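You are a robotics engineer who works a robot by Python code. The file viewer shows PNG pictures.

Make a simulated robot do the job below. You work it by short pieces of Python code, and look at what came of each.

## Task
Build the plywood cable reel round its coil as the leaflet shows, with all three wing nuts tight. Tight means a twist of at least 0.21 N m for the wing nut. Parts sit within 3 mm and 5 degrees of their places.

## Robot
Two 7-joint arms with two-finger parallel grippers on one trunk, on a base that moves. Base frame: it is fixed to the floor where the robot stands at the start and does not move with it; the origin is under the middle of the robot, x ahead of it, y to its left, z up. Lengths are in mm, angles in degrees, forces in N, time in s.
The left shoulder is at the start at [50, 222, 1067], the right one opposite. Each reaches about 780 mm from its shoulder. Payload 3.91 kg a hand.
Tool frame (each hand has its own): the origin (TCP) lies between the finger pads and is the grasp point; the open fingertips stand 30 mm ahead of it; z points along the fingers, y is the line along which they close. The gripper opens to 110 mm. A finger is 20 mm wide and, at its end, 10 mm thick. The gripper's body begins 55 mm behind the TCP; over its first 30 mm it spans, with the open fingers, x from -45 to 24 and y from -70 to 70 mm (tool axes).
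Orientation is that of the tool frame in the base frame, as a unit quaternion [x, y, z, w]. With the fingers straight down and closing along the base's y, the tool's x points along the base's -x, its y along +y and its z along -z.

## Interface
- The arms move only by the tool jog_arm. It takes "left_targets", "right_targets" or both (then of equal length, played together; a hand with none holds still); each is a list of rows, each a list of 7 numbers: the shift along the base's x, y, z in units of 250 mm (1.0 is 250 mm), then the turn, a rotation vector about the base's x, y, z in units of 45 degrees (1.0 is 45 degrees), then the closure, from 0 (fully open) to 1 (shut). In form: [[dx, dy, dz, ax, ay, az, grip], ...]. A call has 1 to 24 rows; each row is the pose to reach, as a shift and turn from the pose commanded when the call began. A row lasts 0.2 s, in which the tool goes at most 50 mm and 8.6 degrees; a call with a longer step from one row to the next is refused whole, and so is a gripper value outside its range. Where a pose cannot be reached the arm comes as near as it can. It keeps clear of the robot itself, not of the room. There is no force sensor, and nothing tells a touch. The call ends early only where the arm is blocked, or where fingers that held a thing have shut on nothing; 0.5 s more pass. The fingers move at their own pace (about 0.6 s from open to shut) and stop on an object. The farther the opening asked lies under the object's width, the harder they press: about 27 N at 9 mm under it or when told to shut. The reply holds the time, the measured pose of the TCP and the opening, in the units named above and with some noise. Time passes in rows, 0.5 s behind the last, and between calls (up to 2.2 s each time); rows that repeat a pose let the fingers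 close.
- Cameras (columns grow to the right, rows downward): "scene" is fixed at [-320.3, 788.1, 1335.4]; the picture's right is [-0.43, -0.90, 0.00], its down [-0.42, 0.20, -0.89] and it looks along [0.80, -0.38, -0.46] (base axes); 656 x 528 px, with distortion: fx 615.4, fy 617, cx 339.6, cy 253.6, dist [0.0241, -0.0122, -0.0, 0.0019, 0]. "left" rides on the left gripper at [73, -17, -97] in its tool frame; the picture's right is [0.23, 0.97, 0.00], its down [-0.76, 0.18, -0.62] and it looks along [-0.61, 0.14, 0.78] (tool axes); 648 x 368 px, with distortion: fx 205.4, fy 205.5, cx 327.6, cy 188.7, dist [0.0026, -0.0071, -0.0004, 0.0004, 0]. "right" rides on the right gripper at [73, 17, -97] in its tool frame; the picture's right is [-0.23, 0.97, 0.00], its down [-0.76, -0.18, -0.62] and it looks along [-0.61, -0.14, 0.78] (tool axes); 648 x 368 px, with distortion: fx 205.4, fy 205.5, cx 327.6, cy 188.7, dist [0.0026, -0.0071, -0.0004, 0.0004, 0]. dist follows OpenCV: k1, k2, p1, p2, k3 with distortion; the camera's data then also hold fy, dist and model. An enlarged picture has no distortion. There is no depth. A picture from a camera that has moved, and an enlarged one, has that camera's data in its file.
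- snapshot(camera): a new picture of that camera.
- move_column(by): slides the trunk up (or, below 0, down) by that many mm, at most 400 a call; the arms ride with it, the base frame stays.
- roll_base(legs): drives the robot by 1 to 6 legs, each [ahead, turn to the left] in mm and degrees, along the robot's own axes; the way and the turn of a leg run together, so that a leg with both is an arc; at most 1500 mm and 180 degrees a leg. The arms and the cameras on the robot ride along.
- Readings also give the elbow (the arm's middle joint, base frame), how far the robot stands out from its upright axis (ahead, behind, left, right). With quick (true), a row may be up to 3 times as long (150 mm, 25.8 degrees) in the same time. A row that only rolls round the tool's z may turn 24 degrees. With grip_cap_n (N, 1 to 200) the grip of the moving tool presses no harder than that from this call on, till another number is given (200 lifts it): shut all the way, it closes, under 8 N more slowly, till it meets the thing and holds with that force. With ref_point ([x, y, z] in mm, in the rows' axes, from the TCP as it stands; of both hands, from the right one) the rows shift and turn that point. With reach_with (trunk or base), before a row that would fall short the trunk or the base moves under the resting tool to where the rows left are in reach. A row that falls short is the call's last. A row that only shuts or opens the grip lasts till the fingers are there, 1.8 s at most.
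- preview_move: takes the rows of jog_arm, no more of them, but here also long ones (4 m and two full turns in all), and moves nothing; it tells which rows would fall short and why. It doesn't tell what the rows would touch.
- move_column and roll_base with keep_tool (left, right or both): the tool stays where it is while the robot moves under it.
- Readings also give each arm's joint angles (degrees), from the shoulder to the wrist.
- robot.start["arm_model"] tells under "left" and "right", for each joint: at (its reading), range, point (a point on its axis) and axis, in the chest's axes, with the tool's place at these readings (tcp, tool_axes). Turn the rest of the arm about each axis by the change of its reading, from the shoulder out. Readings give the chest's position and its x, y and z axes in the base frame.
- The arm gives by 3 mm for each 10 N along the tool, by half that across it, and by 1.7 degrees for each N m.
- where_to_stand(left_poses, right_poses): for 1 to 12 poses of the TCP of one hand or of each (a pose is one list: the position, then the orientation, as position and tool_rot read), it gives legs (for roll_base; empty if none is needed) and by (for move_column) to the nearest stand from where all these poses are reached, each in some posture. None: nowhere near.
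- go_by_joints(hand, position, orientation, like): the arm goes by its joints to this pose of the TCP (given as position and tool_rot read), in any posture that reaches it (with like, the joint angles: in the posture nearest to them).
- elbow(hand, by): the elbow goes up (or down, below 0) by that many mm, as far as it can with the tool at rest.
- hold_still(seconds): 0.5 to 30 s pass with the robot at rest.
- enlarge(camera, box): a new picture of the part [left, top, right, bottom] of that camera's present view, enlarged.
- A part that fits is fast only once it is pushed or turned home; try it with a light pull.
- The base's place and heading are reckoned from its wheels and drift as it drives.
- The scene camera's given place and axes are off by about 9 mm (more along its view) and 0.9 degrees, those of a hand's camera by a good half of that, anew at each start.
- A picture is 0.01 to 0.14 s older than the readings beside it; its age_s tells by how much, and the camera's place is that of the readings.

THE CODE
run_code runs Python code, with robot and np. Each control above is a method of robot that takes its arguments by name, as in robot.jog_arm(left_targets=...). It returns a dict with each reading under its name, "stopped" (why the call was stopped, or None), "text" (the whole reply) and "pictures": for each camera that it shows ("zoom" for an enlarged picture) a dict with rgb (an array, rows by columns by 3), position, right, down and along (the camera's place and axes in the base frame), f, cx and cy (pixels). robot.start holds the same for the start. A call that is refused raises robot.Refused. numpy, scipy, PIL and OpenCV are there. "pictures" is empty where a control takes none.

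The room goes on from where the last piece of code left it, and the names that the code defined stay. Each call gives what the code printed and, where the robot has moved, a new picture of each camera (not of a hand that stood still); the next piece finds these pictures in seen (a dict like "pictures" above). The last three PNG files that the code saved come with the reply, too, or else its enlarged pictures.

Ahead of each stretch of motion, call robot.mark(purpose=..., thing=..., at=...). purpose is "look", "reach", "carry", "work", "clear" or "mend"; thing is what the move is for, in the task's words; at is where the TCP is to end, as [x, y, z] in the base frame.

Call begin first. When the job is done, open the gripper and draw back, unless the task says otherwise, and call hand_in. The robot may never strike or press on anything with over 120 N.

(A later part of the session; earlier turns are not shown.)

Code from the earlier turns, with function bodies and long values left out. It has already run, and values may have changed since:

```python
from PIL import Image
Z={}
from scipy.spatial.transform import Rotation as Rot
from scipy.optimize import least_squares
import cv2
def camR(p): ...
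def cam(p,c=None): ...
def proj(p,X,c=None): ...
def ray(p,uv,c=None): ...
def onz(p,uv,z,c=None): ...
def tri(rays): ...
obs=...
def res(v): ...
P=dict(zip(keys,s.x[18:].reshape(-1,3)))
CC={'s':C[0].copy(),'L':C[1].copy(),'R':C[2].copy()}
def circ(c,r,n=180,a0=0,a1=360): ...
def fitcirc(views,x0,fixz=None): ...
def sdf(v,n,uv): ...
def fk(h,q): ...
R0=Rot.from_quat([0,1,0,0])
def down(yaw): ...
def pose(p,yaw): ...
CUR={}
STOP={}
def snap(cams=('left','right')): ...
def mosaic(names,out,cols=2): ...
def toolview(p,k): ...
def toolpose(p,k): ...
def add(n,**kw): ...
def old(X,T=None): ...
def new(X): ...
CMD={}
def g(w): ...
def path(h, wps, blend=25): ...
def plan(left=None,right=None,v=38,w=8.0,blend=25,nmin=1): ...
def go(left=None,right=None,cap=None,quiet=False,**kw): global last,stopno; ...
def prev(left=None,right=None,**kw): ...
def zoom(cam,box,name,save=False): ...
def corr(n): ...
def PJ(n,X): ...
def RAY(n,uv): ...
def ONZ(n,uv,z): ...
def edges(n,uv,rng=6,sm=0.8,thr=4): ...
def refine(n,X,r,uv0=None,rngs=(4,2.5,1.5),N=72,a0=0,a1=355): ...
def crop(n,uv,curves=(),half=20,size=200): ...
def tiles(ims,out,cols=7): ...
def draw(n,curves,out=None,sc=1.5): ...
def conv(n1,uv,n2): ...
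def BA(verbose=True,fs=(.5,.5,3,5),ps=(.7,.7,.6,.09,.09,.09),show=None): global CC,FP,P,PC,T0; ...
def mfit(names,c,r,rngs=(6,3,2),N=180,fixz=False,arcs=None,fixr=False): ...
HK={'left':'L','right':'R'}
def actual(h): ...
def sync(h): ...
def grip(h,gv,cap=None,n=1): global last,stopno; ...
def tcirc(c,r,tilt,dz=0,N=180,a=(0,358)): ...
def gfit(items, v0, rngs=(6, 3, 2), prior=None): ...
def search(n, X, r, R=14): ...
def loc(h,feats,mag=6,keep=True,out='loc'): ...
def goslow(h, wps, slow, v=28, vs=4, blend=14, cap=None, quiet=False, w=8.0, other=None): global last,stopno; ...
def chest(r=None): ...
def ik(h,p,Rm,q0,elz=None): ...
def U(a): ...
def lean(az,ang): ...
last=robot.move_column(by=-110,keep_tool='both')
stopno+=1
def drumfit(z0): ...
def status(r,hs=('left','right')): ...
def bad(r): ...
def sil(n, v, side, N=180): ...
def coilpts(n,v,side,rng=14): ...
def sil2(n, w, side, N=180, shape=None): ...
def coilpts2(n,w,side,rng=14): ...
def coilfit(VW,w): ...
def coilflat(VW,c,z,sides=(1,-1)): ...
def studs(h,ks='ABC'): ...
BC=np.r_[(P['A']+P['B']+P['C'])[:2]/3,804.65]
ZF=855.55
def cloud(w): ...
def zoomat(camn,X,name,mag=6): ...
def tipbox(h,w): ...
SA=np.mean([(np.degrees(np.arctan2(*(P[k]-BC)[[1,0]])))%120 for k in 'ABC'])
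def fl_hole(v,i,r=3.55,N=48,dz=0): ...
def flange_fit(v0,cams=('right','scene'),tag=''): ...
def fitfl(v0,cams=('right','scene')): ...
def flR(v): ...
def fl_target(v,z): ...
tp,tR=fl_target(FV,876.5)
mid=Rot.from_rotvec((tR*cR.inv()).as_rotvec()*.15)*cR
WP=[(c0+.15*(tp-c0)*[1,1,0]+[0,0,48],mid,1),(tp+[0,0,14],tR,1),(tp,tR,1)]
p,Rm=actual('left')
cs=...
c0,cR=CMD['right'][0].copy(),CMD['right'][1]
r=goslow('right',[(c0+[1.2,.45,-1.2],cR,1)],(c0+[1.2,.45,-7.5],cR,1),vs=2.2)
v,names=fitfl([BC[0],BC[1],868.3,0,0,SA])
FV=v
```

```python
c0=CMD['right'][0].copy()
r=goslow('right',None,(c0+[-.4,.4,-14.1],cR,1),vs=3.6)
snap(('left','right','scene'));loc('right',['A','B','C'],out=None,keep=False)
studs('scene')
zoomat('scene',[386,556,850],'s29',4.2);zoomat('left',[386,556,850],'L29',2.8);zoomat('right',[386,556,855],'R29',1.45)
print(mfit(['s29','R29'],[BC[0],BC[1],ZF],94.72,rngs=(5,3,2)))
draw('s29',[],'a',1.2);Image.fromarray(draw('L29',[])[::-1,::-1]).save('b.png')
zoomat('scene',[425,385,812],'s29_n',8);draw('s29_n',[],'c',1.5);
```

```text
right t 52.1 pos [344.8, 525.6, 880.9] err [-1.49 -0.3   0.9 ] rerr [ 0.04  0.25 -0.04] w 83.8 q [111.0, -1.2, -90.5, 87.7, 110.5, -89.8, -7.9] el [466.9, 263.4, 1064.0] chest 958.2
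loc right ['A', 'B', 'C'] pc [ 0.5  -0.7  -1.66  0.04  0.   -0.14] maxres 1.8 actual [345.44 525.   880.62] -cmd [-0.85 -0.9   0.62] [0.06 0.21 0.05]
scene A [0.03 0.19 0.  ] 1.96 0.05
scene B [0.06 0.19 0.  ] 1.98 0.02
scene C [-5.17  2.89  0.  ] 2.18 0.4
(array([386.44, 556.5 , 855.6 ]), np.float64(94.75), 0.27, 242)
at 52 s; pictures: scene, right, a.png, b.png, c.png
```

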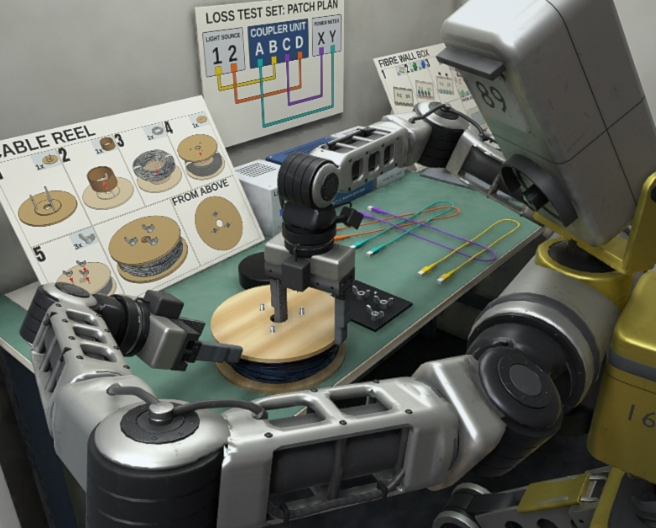

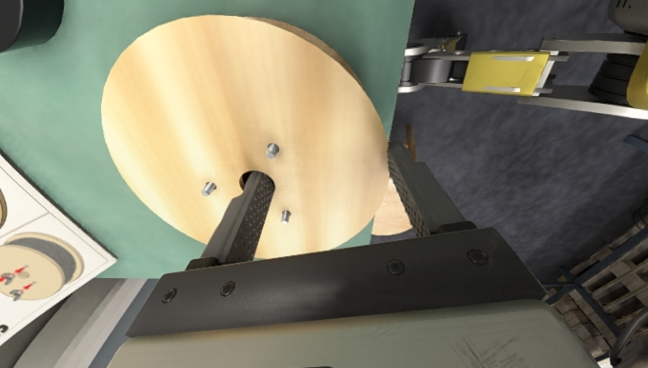

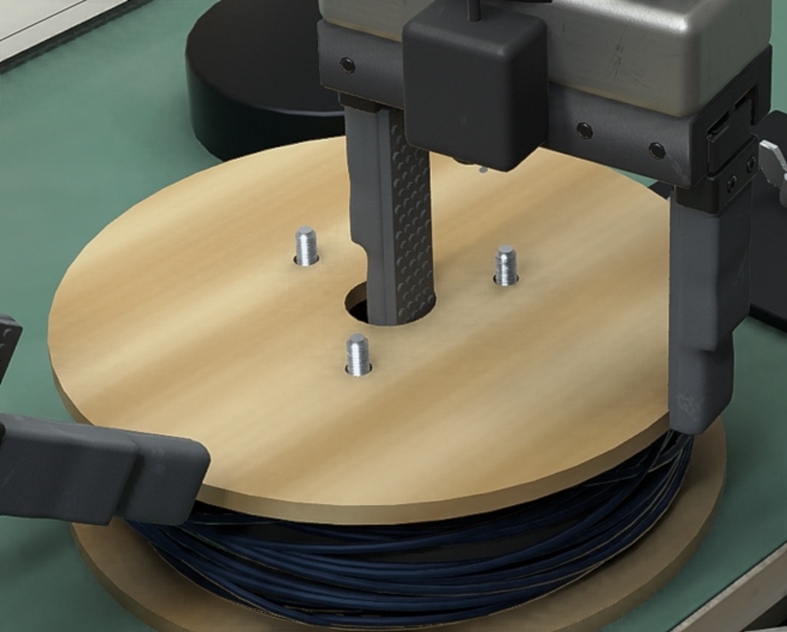

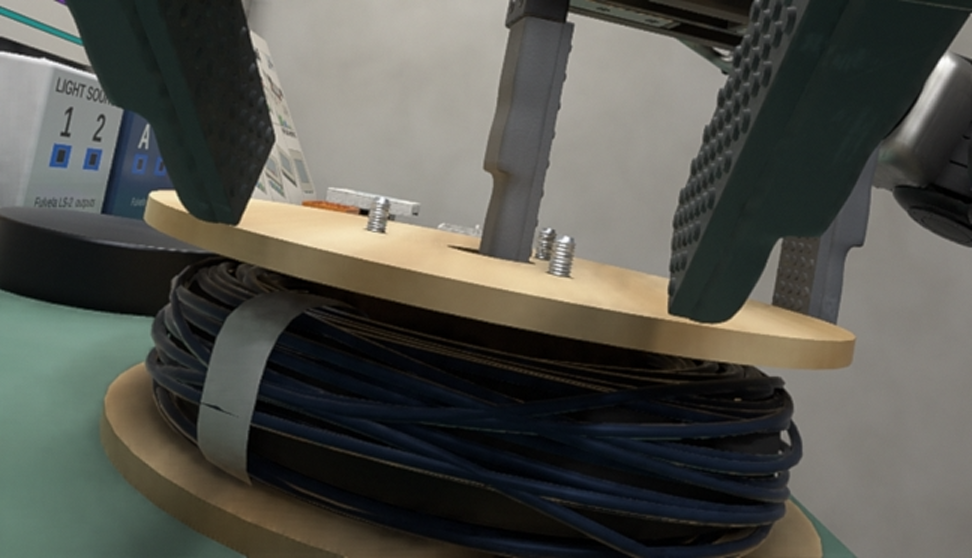

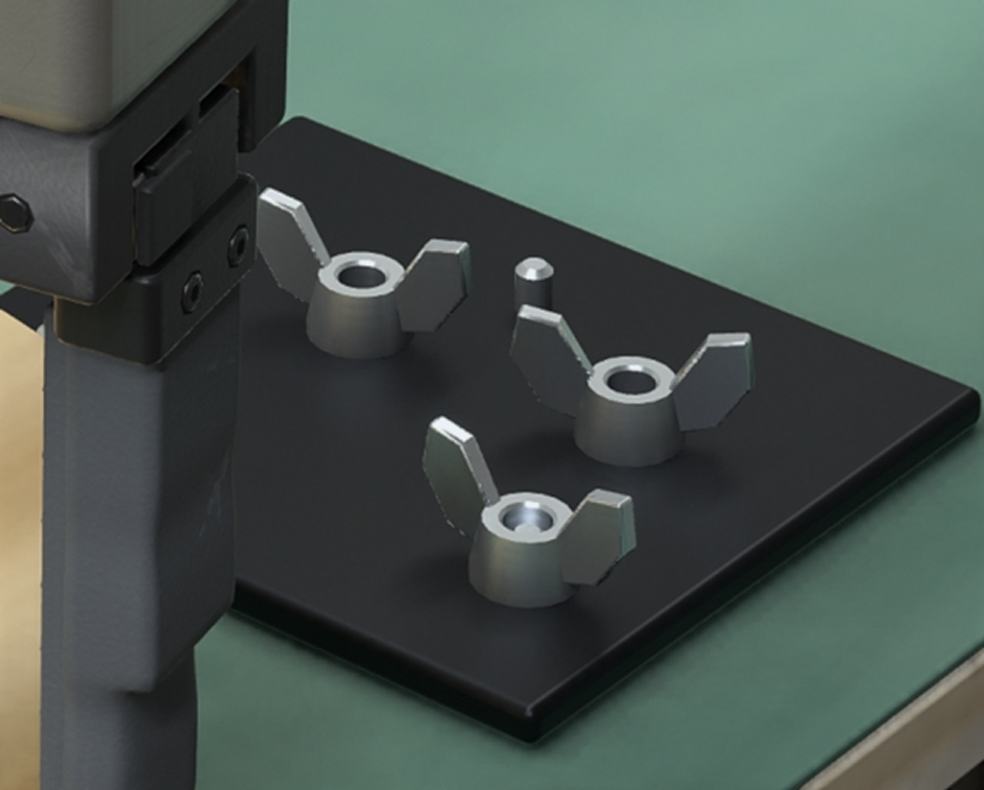

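```python
WG={}
for k,(a,b) in dict(n1=([(281,266),(317.5,343)],[(448,246),(280,197)]),n2=([(226,143),(285,216)],[(728,340),(540,313)]),n3=([(341,88),(364.5,177)],[(609,496),(450,430)])).items():
    X=[tri([RAY('R1_nuts',u1),RAY('s29_n',(np.array(u2)+.5)/1.5-.5)]) for u1,u2 in zip(a,b)]
    d=X[1][0]-X[0][0];WG[k]=np.degrees(np.arctan2(d[1],d[0]));print(k,X[0][0]-P[k],X[1][0]-P[k],np.round(X[0][1],1),WG[k])
def nutmodel(top,ang,Tm=None):
    prof=np.array([(6,0),(11.5,7.5),(16.5,7.5),(17.5,1),(12,-6),(7,-7)]);pr=np.concatenate([np.linspace(a,b,4) for a,b in zip(prof[:-1],prof[1:])])
    w=np.concatenate([s*np.outer(pr[:,0],U(ang))+np.outer(pr[:,1],[0,0,1]) for s in(1,-1)])
    o=[circ([0,0,0],6,20),circ([0,0,-10],7.5,24),w]
    return [(Tm.apply(x) if Tm is not None else x)+top for x in o]
draw('s29_n',sum([nutmodel(P[k],WG[k]) for k in WG],[]),'a',1.5)
draw('L8_n1',nutmodel(P['n1'],WG['n1']),'b',1.2);
```

```text
n1 [-13.31  -7.25   9.61] [10.89  7.63  8.47] [1. 1.] 31.582567690756203
n2 [ -8.75 -10.26   8.3 ] [ 8.38 10.28  8.51] [0.7 0.7] 50.1735957604322
n3 [-12.87  -5.07   9.29] [11.78  5.79  8.28] [0.4 0.4] 23.76224078237782
at 52 s; pictures: a.png, b.png
```

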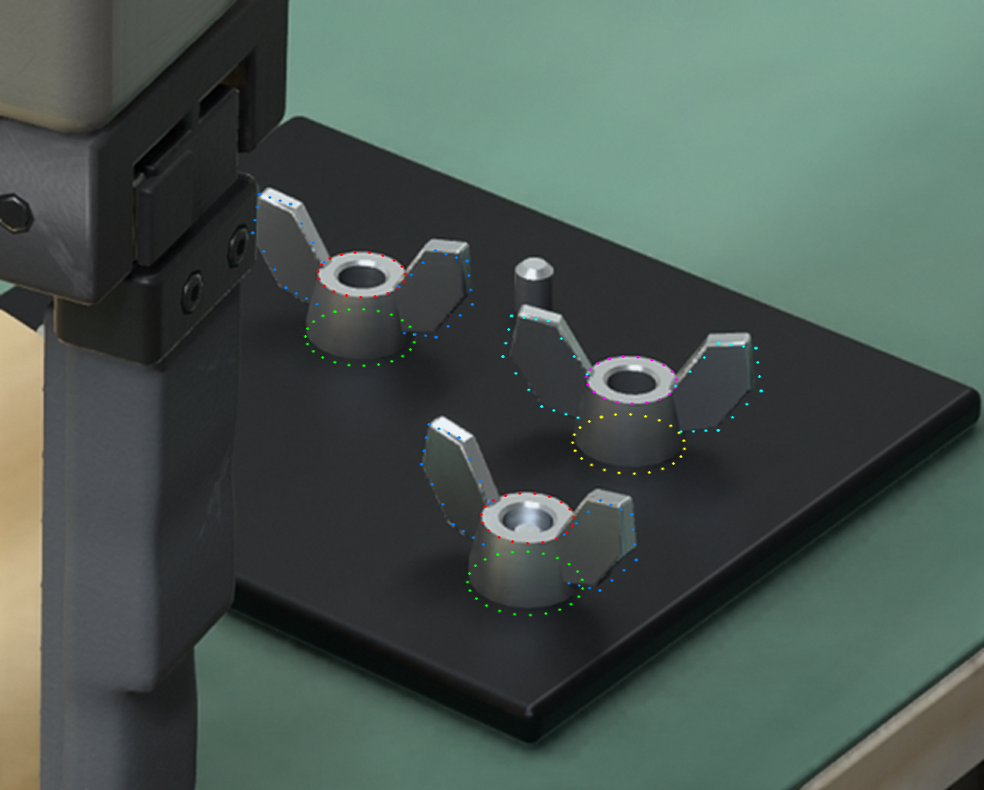

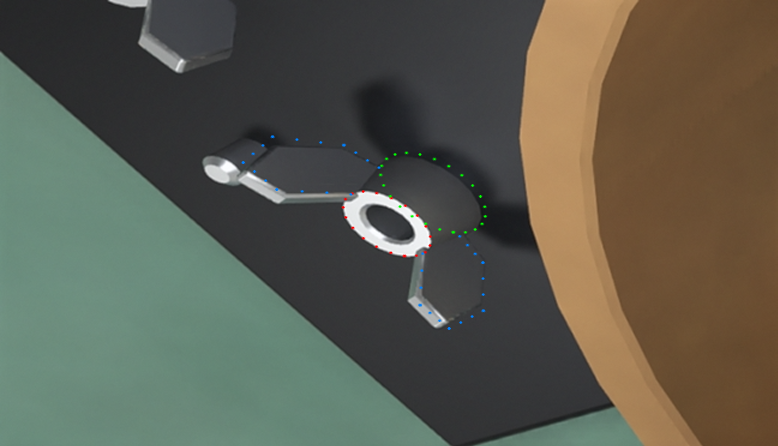

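```python
def nutmodel(top,ang,Tm=None):
    prof=np.array([(6,0),(11,8.5),(15.5,8.5),(16.5,2),(11.3,-5.5),(7,-6)]);pr=np.concatenate([np.linspace(a,b,4) for a,b in zip(prof[:-1],prof[1:])])
    w=np.concatenate([s*np.outer(pr[:,0],U(ang))+np.outer(pr[:,1],[0,0,1]) for s in(1,-1)])
    o=[circ([0,0,0],6,20),circ([0,0,-9],7.3,24),w]
    return [(Tm.apply(x) if Tm is not None else x)+top for x in o]
c0,cR=CMD['right'][0].copy(),CMD['right'][1]
k='n1';N0=P[k]*[1,1,0];yw=WG[k]+180;GO=g(27)
WP=[(c0+[0,0,30],cR,g(93)),(N0*.7+c0*[.3,.3,0]+[0,0,908],down(yw-22),GO),(N0+[0,0,860],down(yw),GO)]
r=prev(right=WP,blend=10,w=8.5)
if 'every row' in r['text']:
    robot.mark(purpose='clear',thing='top flange',at=list(map(float,c0+[0,0,30])))
    grip('right',g(93))
    robot.mark(purpose='reach',thing='wing nut',at=list(map(float,N0+[0,0,837])))
    r=go(right=WP,blend=10,w=8.5)
    snap(('left','right','scene'));loc('right',['n1','n2','n3'],out='loc')
    zoomat('scene',[386,556,850],'s31',4.2);print(mfit(['s31'],[BC[0],BC[1],ZF],94.72,fixz=True,rngs=(5,3,2)))
```

```text
12 rows: every row is in reach
right t 52.7 pos [344.8, 525.6, 880.9] err [-1.49 -0.3   0.9 ] rerr [-0.06  0.3  -0.04] w 92.7 q [111.0, -1.2, -90.5, 87.7, 110.5, -89.8, -7.9] el [468.5, 261.8, 1064.8] chest 958.2
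right t 55.6 pos [458.1, 386.8, 861.1] err [-1.52 -0.22  1.1 ] rerr [-0.   -0.   -0.15] w 27.0 q [100.0, 31.6, -83.4, 109.4, 102.1, -98.2, -101.9] el [535.4, 112.0, 1006.9] chest 958.3
loc right ['n1', 'n2'] pc [-0.49  0.18 -1.18 -0.04 -0.   -0.02] maxres 1.3 actual [458.43 387.33 860.83] -cmd [-1.19  0.31  0.83] [-0.04  0.06 -0.24]
(array([386.35, 556.55, 855.55]), np.float64(94.7), 0.23, 169)
at 56 s; pictures: scene, right, loc.png
```

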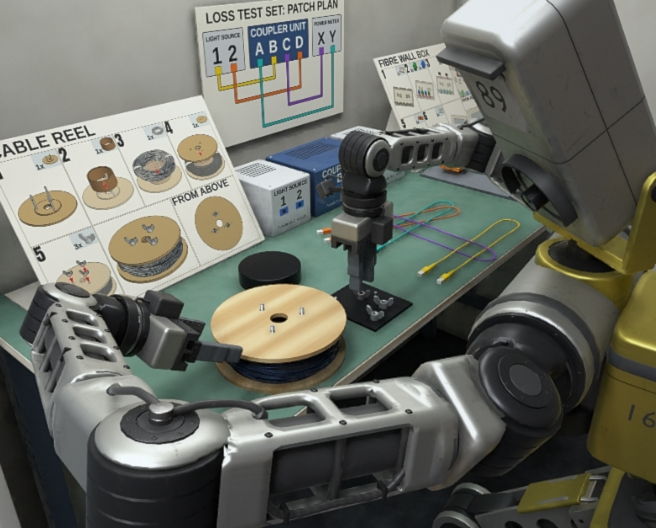

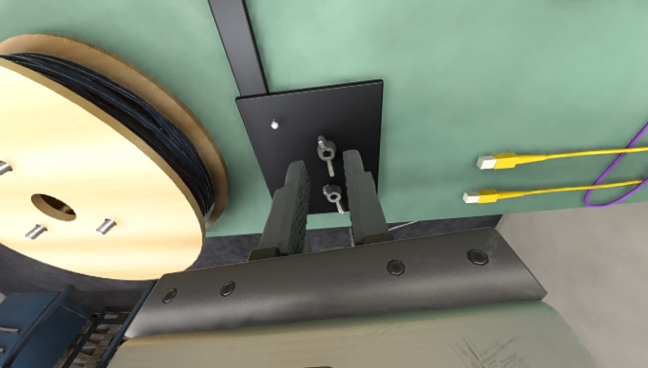

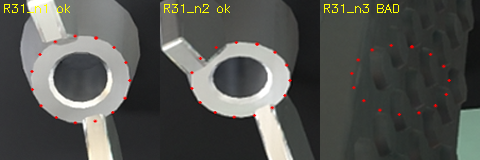

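```python
loc('right',['n1','n2','B','C'],out='loc');sync('right')
ZP=837.0
r=goslow('right',[(N0+[0,0,848],down(yw),GO)],(N0+[0,0,ZP],down(yw),GO),vs=5.5)
snap(('right','scene'));p,Rm=loc('right',['n1','n2','B','C'],out='loc')
zoomat('scene',P['n1'],'s32',8);zoomat('right',P['n1'],'R32',4)
draw('s32',tipbox('right',27),'a',1.2);draw('R32',tipbox('right',27)+nutmodel(P['n1'],WG['n1']),'b',1.5);
```

```text
loc right ['n1', 'n2', 'B', 'C'] pc [-0.43  0.27 -1.37 -0.01 -0.02 -0.13] maxres 1.5 actual [458.52 387.33 861.  ] -cmd [-1.1   0.31  1.  ] [ 0.04  0.06 -0.16]
sync right [458.52 387.33 861.  ] [-1.1   0.31  1.  ] [ 0.04  0.06 -0.16]
right t 56.6 pos [458.9, 387.3, 835.9] err [-0.72  0.28 -1.1 ] rerr [-0.   -0.   -0.15] w 27.0 q [97.3, 32.1, -84.9, 110.7, 99.0, -96.2, -101.8] el [538.7, 109.0, 995.0] chest 958.3
loc right ['n1', 'n2', 'B'] pc [-0.21  1.91 -0.54 -0.06  0.02 -0.14] maxres 2.1 actual [459.81 386.57 836.97] -cmd [ 0.19 -0.45 -0.03] [ 0.01 -0.03 -0.21]
at 57 s; pictures: scene, right, loc.png, a.png, b.png
```

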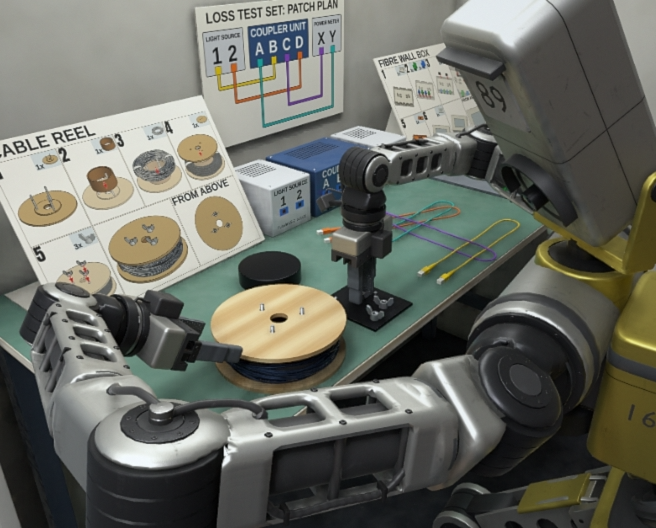

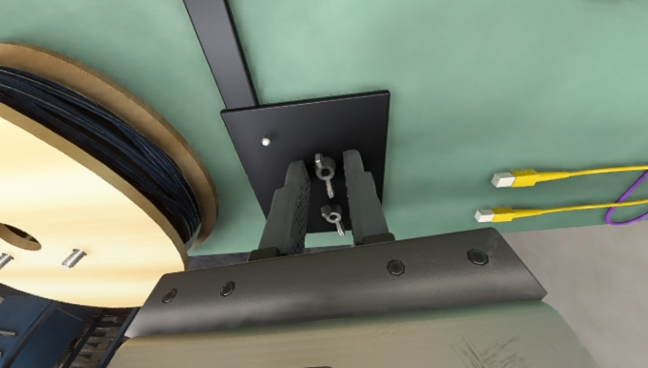

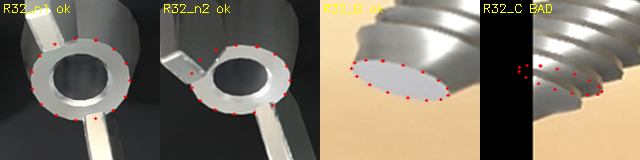

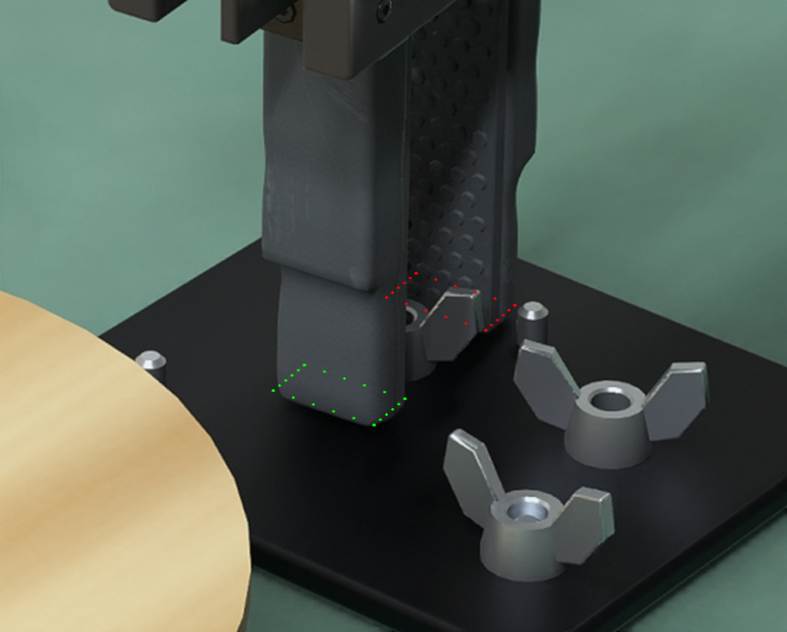

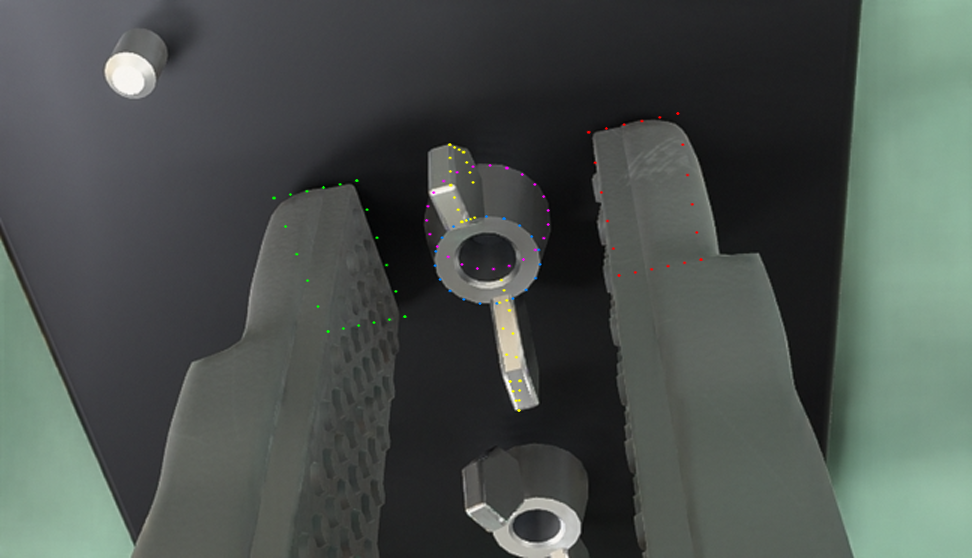

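```python
r=grip('right',1,cap=200)
S='B';S0=P[S]*[1,1,0]
q,e,el=ik('right',S0+[0,0,904],down(260),np.array(last['right_joint angles']),1050);print(q,e,el)
ys=260+(q[6]+164);print(ys)
WP=[(N0+[0,0,895],down(yw+12),1),(S0*.8+N0*.2+[0,0,918],down(ys-8),1),(S0+[0,0,904],down(ys),1)]
if 9<r['right_width']<16 and 'every row' in prev(right=WP,blend=12,v=28)['text']:
    robot.mark(purpose='carry',thing='wing nut',at=list(map(float,S0+[0,0,896])))
    r=go(right=WP,blend=12,v=28)
    snap(('left','right','scene'));p,Rm=loc('right',['A','C','n2','n3'],out='loc')
    top=p+Rm.apply([0,0,23.4])
    zoomat('right',top,'R34',5);zoomat('left',top,'L34',6);zoomat('scene',top,'s34',8)
    m=nutmodel(top,ys)
    tiles([draw('R34',m,sc=1.2),draw('L34',m,sc=1.2)[::-1,::-1]],'a',2);draw('s34',m,'b',1.2)
```

```text
right t 57.2 pos [458.8, 387.3, 835.8] err [-0.82  0.28 -1.2 ] rerr [-0.11 -0.03 -0.15] w 13.7 q [97.3, 32.1, -84.9, 110.7, 99.0, -96.2, -101.9] el [538.7, 109.0, 995.0] chest 958.3
[ 107.56    1.61  -84.63   83.19  106.89  -97.62 -146.27] 0.0 [ 480.1   254.07 1050.  ]
277.72902723974687
10 rows: every row is in reach
right t 59.7 pos [381.6, 520.8, 902.9] err [-1.52 -1.56 -1.1 ] rerr [-0.09  0.08 -0.19] w 13.7 q [104.0, 1.4, -80.2, 83.6, 103.1, -101.3, -162.7] el [482.2, 257.4, 1030.4] chest 958.0
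loc right ['A', 'C'] pc [-1.15  0.09 -0.5   0.01  0.01 -0.1 ] maxres 1.3 actual [382.64 521.04 903.39] -cmd [-0.48 -1.32 -0.61] [ 0.06  0.08 -0.13]
at 60 s; pictures: scene, right, loc.png, a.png, b.png
```

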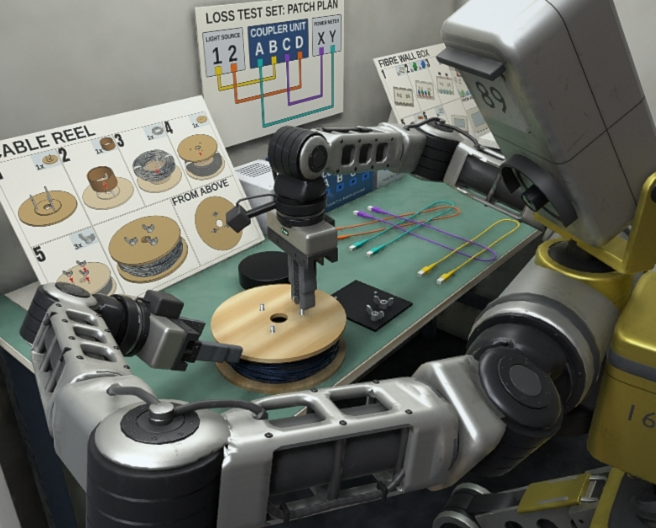

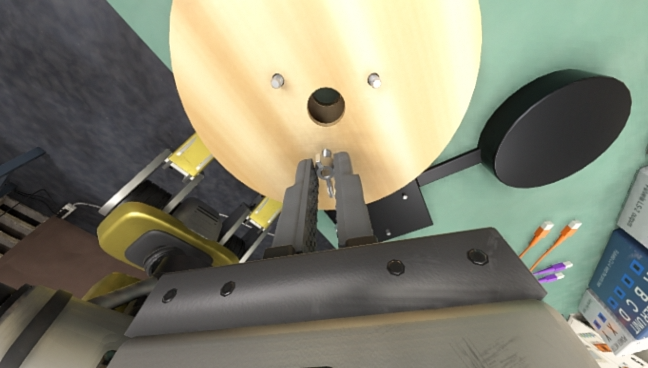

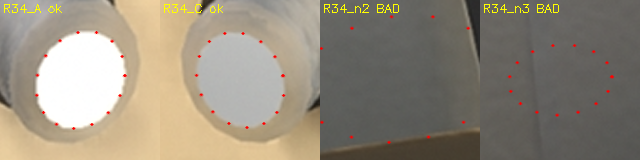

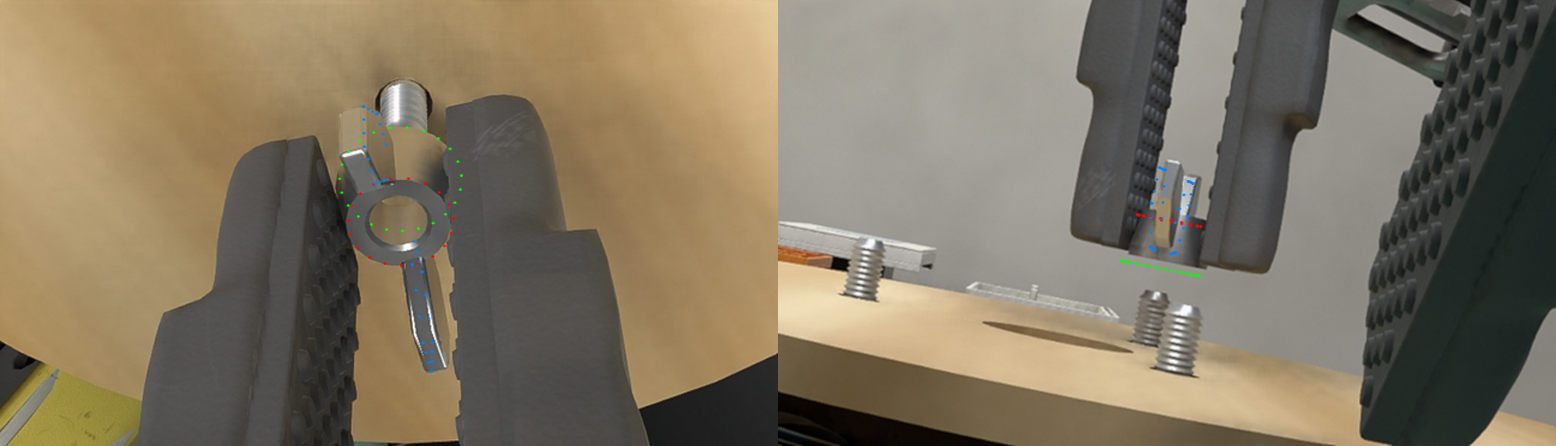

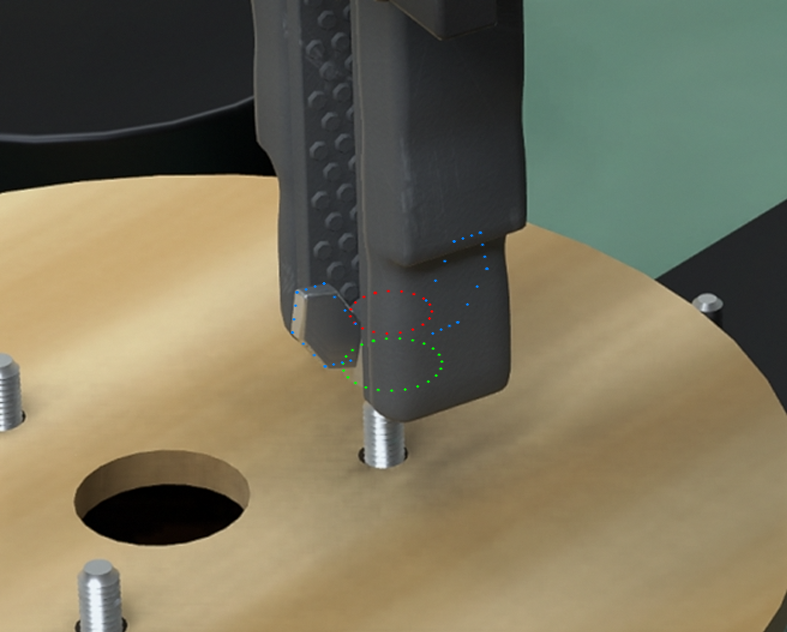

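```python
FC=np.array([386.38,556.5,ZF])
def locE(h,pts,items,verbose=True):
    # pts: (view,X,uv); items: (view,curve)
    k=(stopno,HK[h]);x=PC.get(k,np.zeros(6)).copy();ps=np.array([.9,.9,.9,.11,.11,.11])
    for rng in (0,4,2):
        PC[k]=x;E=[edges(n,PJ(n,cu),rng) for n,cu in items] if rng else []
        def f(x):
            PC[k]=x
            return np.concatenate([x/ps]+[(PJ(n,X)-u)/.5 for n,X,u in pts]+[((PJ(n,cu)-e[0])*e[1]).sum(1)[e[2]]/1. for (n,cu),e in zip(items,E)])
        s=least_squares(f,x,loss='cauchy' if rng else 'linear',f_scale=1.5);x=s.x
    PC[k]=x;p,Rm=actual(h)
    if verbose:print('locE',h,x,'res',s.fun[6:6+2*len(pts)].round(1),'actual',p,'-cmd',p-CMD[h][0],(Rm*CMD[h][1].inv()).as_rotvec(degrees=True))
    return p,Rm
def unrot(u,sc=1.2): return np.array([647,371])-((np.array(u)-[778,0]+.5)/sc-.5)
print(Z['L34']['rgb'].shape)
zoomat('left',[386,556,845],'L34w',2.8)
lp=[('L34',P['A'],unrot((869,239))),('L34',P['B'],unrot((1155,291))),('L34',P['C'],unrot((1186,306)))]
locE('left',lp,[('L34w',circ(FC,94.72,60,50,170)),('L34w',circ(FC-[0,0,6],94.72,60,50,170)),('L34w',circ(BC,94.72,60,30,190)),('L34w',circ(BC-[0,0,6],94.72,60,50,170))])
PCL=PC[stopno,'L'].copy();LCAM=cam(CUR['left'],corr('L34'))
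zoomat('right',[386,556,855],'R34w',1.45)
locE('right',[(f'R34_{k}',P[k],np.array(obs[k][f'R34_{k}'])) for k in 'AC'],[('R34w',circ(FC,94.72,120)),('R34w',circ(FC,12.75,40))])
p,Rm=actual('right');top=p+Rm.apply([0,0,23])
u=refine('R34',top,6,search('R34',top,6,12));print(u)
u2=refine('R34',top,3.7,u[0],rngs=(2,1.5));print(u2)
tiles([crop('L34',PJ('L34',X),cs,half=hh,size=600)[::-1,::-1] for X,cs,hh in[(P['B']+[0,0,10],[circ(P['B'],2,8),circ(P['C'],2,8)]+nutmodel(u[1],ys+2)+tipbox('right',13.7),95),(P['A'],[circ(P['A'],2,8)],40)]],'a',2)
```

```text
(372, 648, 3)
locE left [ 1.32 -0.49 -2.    0.06  0.01  0.02] res [-2.7 -0.5 -0.1 -0.3  0.2  0.8] actual [343.96 675.95 882.95] -cmd [ 0.27  2.63 -2.3 ] [ 0.24  0.2  -0.01]
locE right [-1.46  0.13 -0.72 -0.02  0.14 -0.04] res [-2.2 -0.1 -0.3  0.1] actual [382.63 521.1  903.62] -cmd [-0.49 -1.26 -0.38] [ 0.02 -0.06 -0.1 ]
(array([331.4 , 186.04]), array([382.42, 521.29, 880.62]), np.float64(5.926262803612948), 0.246635882121275, 59)
(array([331.66, 186.2 ]), array([382.45, 521.27, 880.62]), np.float64(3.808929404698423), 0.14842995268625292, 63)
at 60 s; pictures: a.png
```

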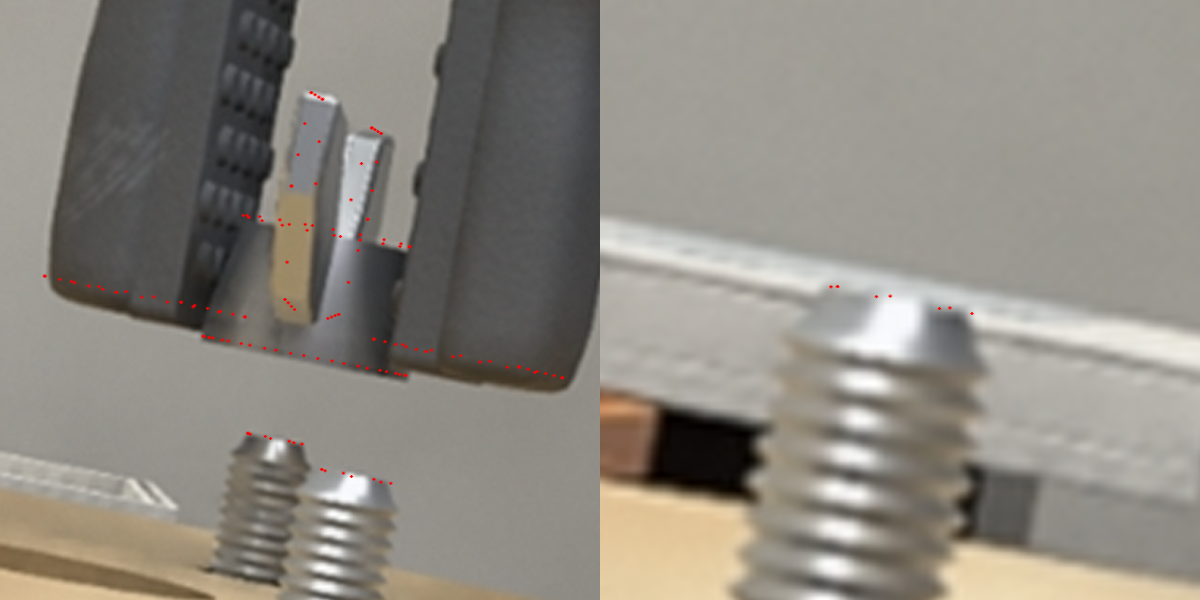

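```python
def fixL():
    # carry the known left camera pose into the present stop
    R,t=cam(CUR['left']);c=np.r_[R.T@(LCAM[1]-t),Rot.from_matrix(R.T@LCAM[0]).as_rotvec(degrees=True)];PC[stopno,'L']=c-CC['L']
def side(S,camn='left',res=14,hw=24,z0=850,z1=892,marks=True):
    n=f'{HK[camn]}{stopno}_side';zoomat(camn,[P[S][0],P[S][1],(z0+z1)/2],n,6)
    t,_=RAY(n,[0,0]);d=(P[S]-t)*[1,1,0];d/=np.linalg.norm(d);e=np.array([d[1],-d[0],0])
    a=np.arange(-hw,hw,1/res);z=np.arange(z1,z0,-1/res);X=P[S]*[1,1,0]+a[None,:,None]*e+z[:,None,None]*np.array([0,0,1.])
    uv=PJ(n,X.reshape(-1,3)).reshape(len(z),len(a),2).astype(np.float32);im=cv2.remap(np.ascontiguousarray(Z[n]['rgb']),uv[...,0],uv[...,1],cv2.INTER_CUBIC)
    if marks:
        for h in range(0,int(z1-ZF)):
            y=int(round((z1-ZF-h)*res));L=14 if h%5==0 else 6
            for x in(int((hw-10)*res),int((hw+10)*res)):cv2.line(im,(x-L,y),(x+L,y),(255,0,0),1)
            if h%5==0:cv2.putText(im,str(h),(2,y+4),0,.45,(255,0,0))
        for y in range(0,im.shape[0],14):cv2.line(im,(hw*res,y),(hw*res,y+2),(0,255,0),1)
    return im
def locR(S,others,verbose=True):
    pts=[]
    for k in others:
        if not (20<proj(CUR['right'],P[k],CC['R'])[1]<225):continue
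        n=f'R{stopno}_{k}';zoomat('right',P[k],n,6);sc=np.linalg.norm(PJ(n,circ(P[k],1,8))-PJ(n,P[k]),axis=1).max()
        u=refine(n,P[k],2,search(n,P[k],2,int(3.5*sc)),rngs=(2.5,1.5))
        if abs(u[2]-2)<.13 and u[3]<.3:pts.append((n,P[k],u[0]))
    n=f'R{stopno}w';Z[n]=CUR['right'];STOP[n]=stopno;zoomat('right',FC,n,1.45)
    return locE('right',pts,[(n,circ(FC,94.72,120)),(n,circ(FC,12.75,40))],verbose)
c0=CMD['right'][0].copy()
r=goslow('right',[(c0+[.65,1.15,-2],down(ys),1)],(c0+[.65,1.15,-9.3],down(ys),1),vs=2.5)
snap(('left','right','scene'));fixL();p,Rm=locR('B','AC')
n=f'R{stopno}n';top=p+Rm.apply([0,0,23]);zoomat('right',top,n,5);u=refine(n,top,6,search(n,top,6,12));print(u,u[1]-P['B'])
Image.fromarray(side('B',res=18)).save('a.png');draw(n,[],'b',1);
```

```text
right t 60.9 pos [383.8, 521.9, 894.9] err [ 0.03 -1.61  0.2 ] rerr [-0.17  0.15 -0.35] w 13.7 q [104.0, 1.5, -81.9, 83.6, 103.4, -99.7, -163.0] el [482.2, 257.4, 1030.4] chest 956.6
locE right [-0.05  0.5  -1.34 -0.01  0.1   0.  ] res [-2.8  0.  -0.3  0. ] actual [383.61 523.   895.08] -cmd [-0.16 -0.51  0.38] [-0.09  0.04 -0.22]
(array([321.48, 181.38]), array([383.35, 523.15, 872.08]), np.float64(5.942493668444564), 0.2383000528123453, 53) [0.23 0.79 6.62]
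at 61 s; pictures: scene, right, a.png, b.png
```

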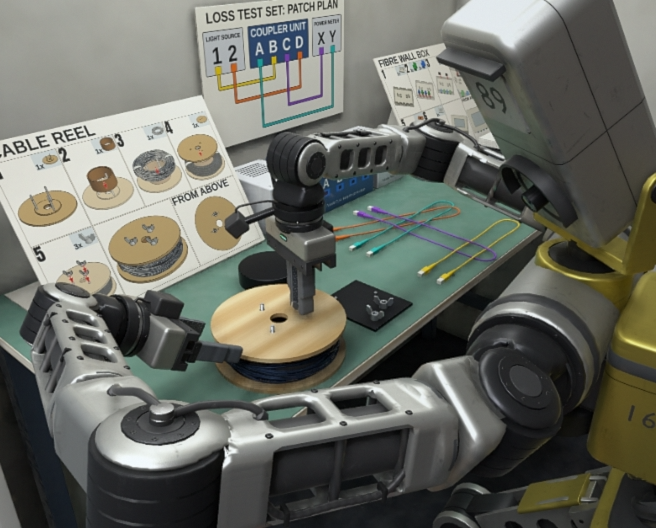

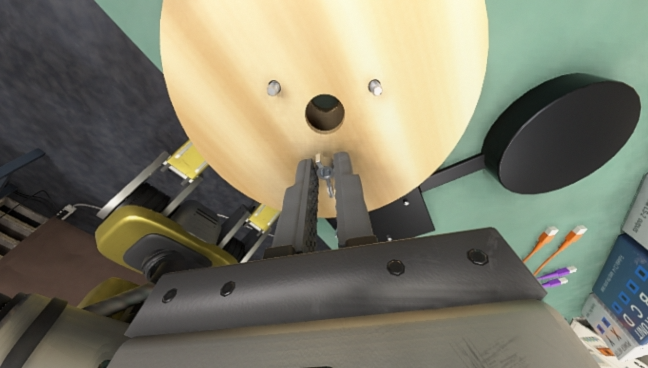

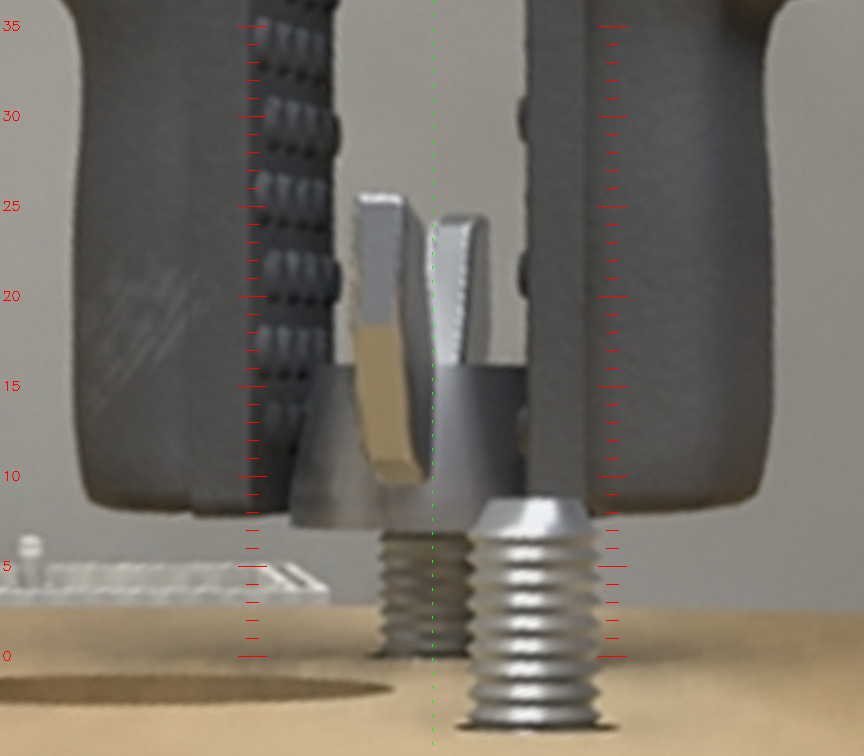

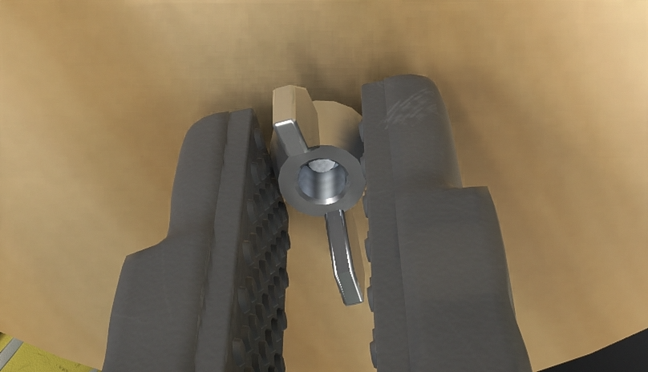

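```python
robot.mark(purpose='work',thing='wing nut',at=list(map(float,S0+[0,0,888])))
c0=CMD['right'][0].copy()
r=goslow('right',None,(c0+[-.3,-.55,-1.8],down(ys),1),vs=2.5)
def look(S,others,out='a',nut=True):
    snap(('left','right'));fixL();p,Rm=locR(S,others)
    n=f'R{stopno}n';top=p+Rm.apply([0,0,23]);zoomat('right',top,n,5)
    u=refine(n,top,6,search(n,top,6,20));print('nut',u[1]-P[S],np.round(u[2:],2),'in hand',Rm.inv().apply(u[1]-p))
    a=side(S,res=12);b=Z[n]['rgb'];b=cv2.resize(b,(int(b.shape[1]*a.shape[0]/b.shape[0]),a.shape[0]));im=np.hstack([a,b])
    if out:Image.fromarray(im).save(out+'.png')
    return p,Rm,im
_=look('B','AC')
```

```text
right t 61.4 pos [382.8, 521.3, 892.2] err [-0.67 -1.66 -0.7 ] rerr [-0.09  0.08 -0.35] w 13.7 q [103.7, 1.6, -82.1, 84.0, 103.1, -99.5, -162.8] el [483.5, 256.4, 1032.0] chest 956.7
locE right [-1.21  0.71 -1.34  0.03  0.13  0.01] res [-3.1  0.2 -0.5  0.1] actual [383.36 522.42 891.77] -cmd [-0.11 -0.54 -1.13] [-0.06 -0.02 -0.36]
nut [0.05 0.22 3.31] [ 5.95  0.24 56.  ] in hand [ 0.21 -0.17 23.  ]
at 61 s; pictures: scene, right, a.png
```

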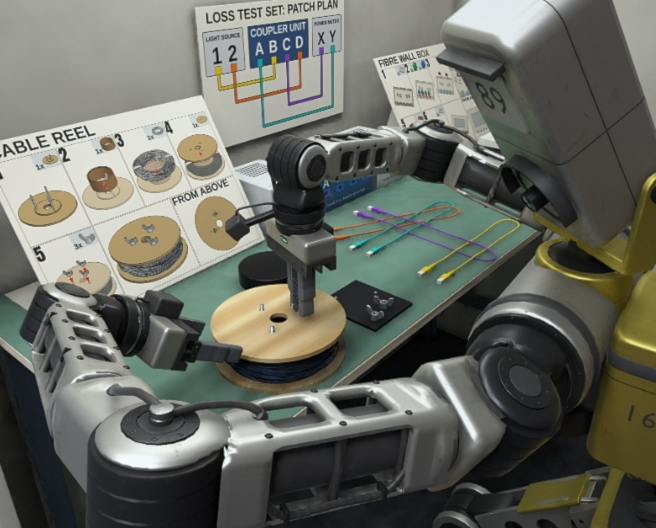

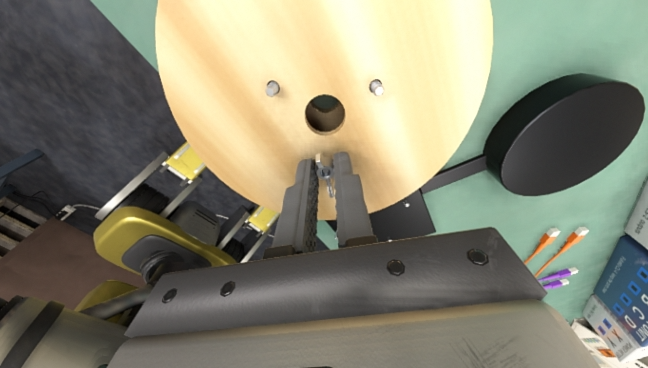

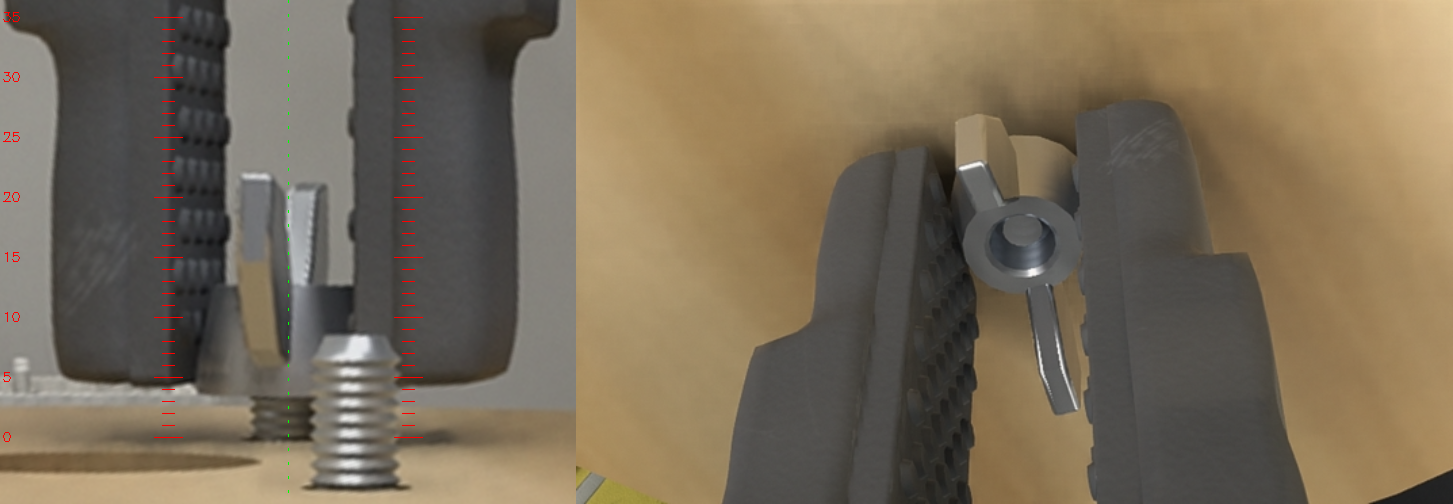

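```python
c0=CMD['right'][0].copy()
r=goslow('right',None,(c0+[-.1,-.15,-1.8],down(ys),1),vs=2.5)
_=look('B','AC')
```

```text
right t 61.7 pos [382.8, 521.2, 892.2] err [-0.57 -1.61  1.1 ] rerr [-0.09  0.08 -0.35] w 13.7 q [103.7, 1.7, -82.1, 84.1, 103.0, -99.4, -162.7] el [483.5, 256.4, 1032.0] chest 956.8
locE right [-1.12  0.73 -1.29  0.04  0.13  0.01] res [-2.8  0.2 -0.5  0.1] actual [383.34 522.37 891.76] -cmd [-0.03 -0.44  0.66] [-0.   -0.03 -0.37]
nut [0.04 0.22 3.3 ] [ 5.95  0.22 56.  ] in hand [ 0.23 -0.16 23.  ]
at 62 s; pictures: scene, a.png
```

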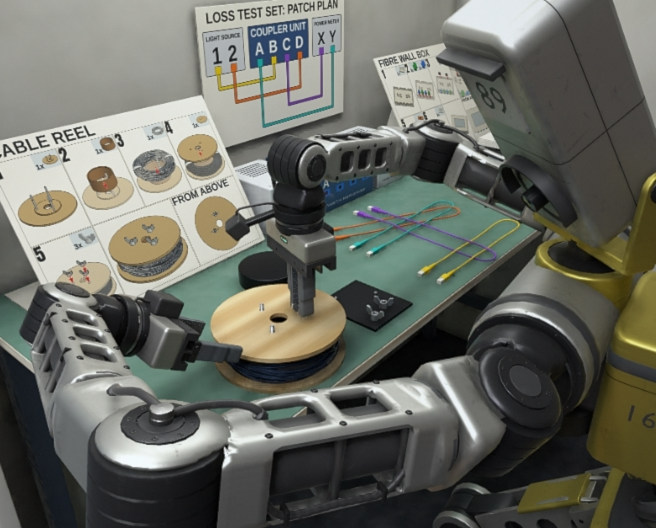

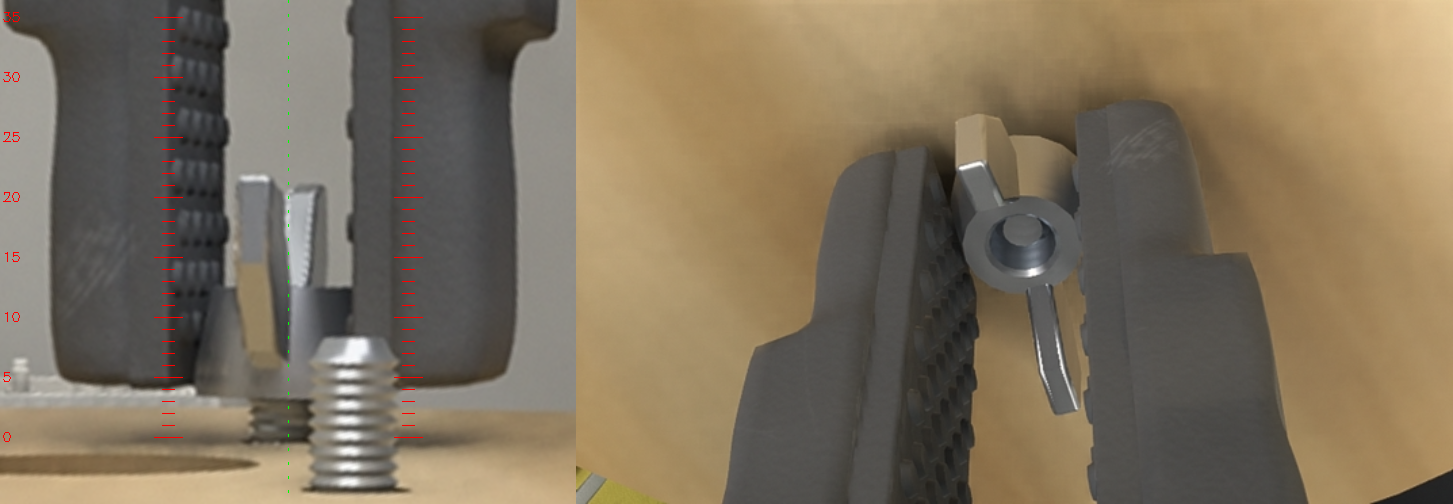

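```python
def turn(deg,d=(0,0,0),gv=None,step=23.5,cap=None,pre=None,post=None,quiet=False):
    global last,stopno,YAW
    gv=CMD['right'][2] if gv is None else gv;n=int(np.ceil(abs(deg)/step-1e-6));d=np.array(d,float)
    rows=[[*map(float,d*i/n/250),0,0,float(deg*i/n/45),float(gv)] for i in range(1,n+1)]
    if pre is not None:rows=[[0,0,0,0,0,0,float(pre)]]+rows
    if post is not None:rows.append(rows[-1][:6]+[float(post)])
    kw=dict(right_targets=rows)
    if cap:kw['grip_cap_n']=cap
    last=robot.jog_arm(**kw);stopno+=1;YAW+=deg
    CMD['right']=[CMD['right'][0]+d,Rot.from_euler('z',deg,degrees=True)*CMD['right'][1],rows[-1][6]]
    if not quiet or bad(last):status(last,('right',))
    return last
YAW=ys
r=turn(-180,(0,0,-.5))
_=look('B','AC')
```

```text
right t 64.0 pos [381.9, 523.9, 890.9] err [-1.47  1.09  0.3 ] rerr [ 0.08  0.09 -0.67] w 13.7 q [115.8, 1.7, -96.7, 84.2, 116.3, -87.1, 13.3] el [466.9, 245.6, 1086.1] chest 958.0
locE right [ 0.63 -0.62 -1.04  0.03  0.05  0.02] res [] actual [382.9  522.48 891.1 ] -cmd [-0.47 -0.33  0.5 ] [ 0.29  0.02 -0.5 ]
nut [0.09 0.16 2.63] [ 5.95  0.22 57.  ] in hand [ 0.11 -0.3  23.  ]
at 64 s; pictures: scene, right, a.png
```

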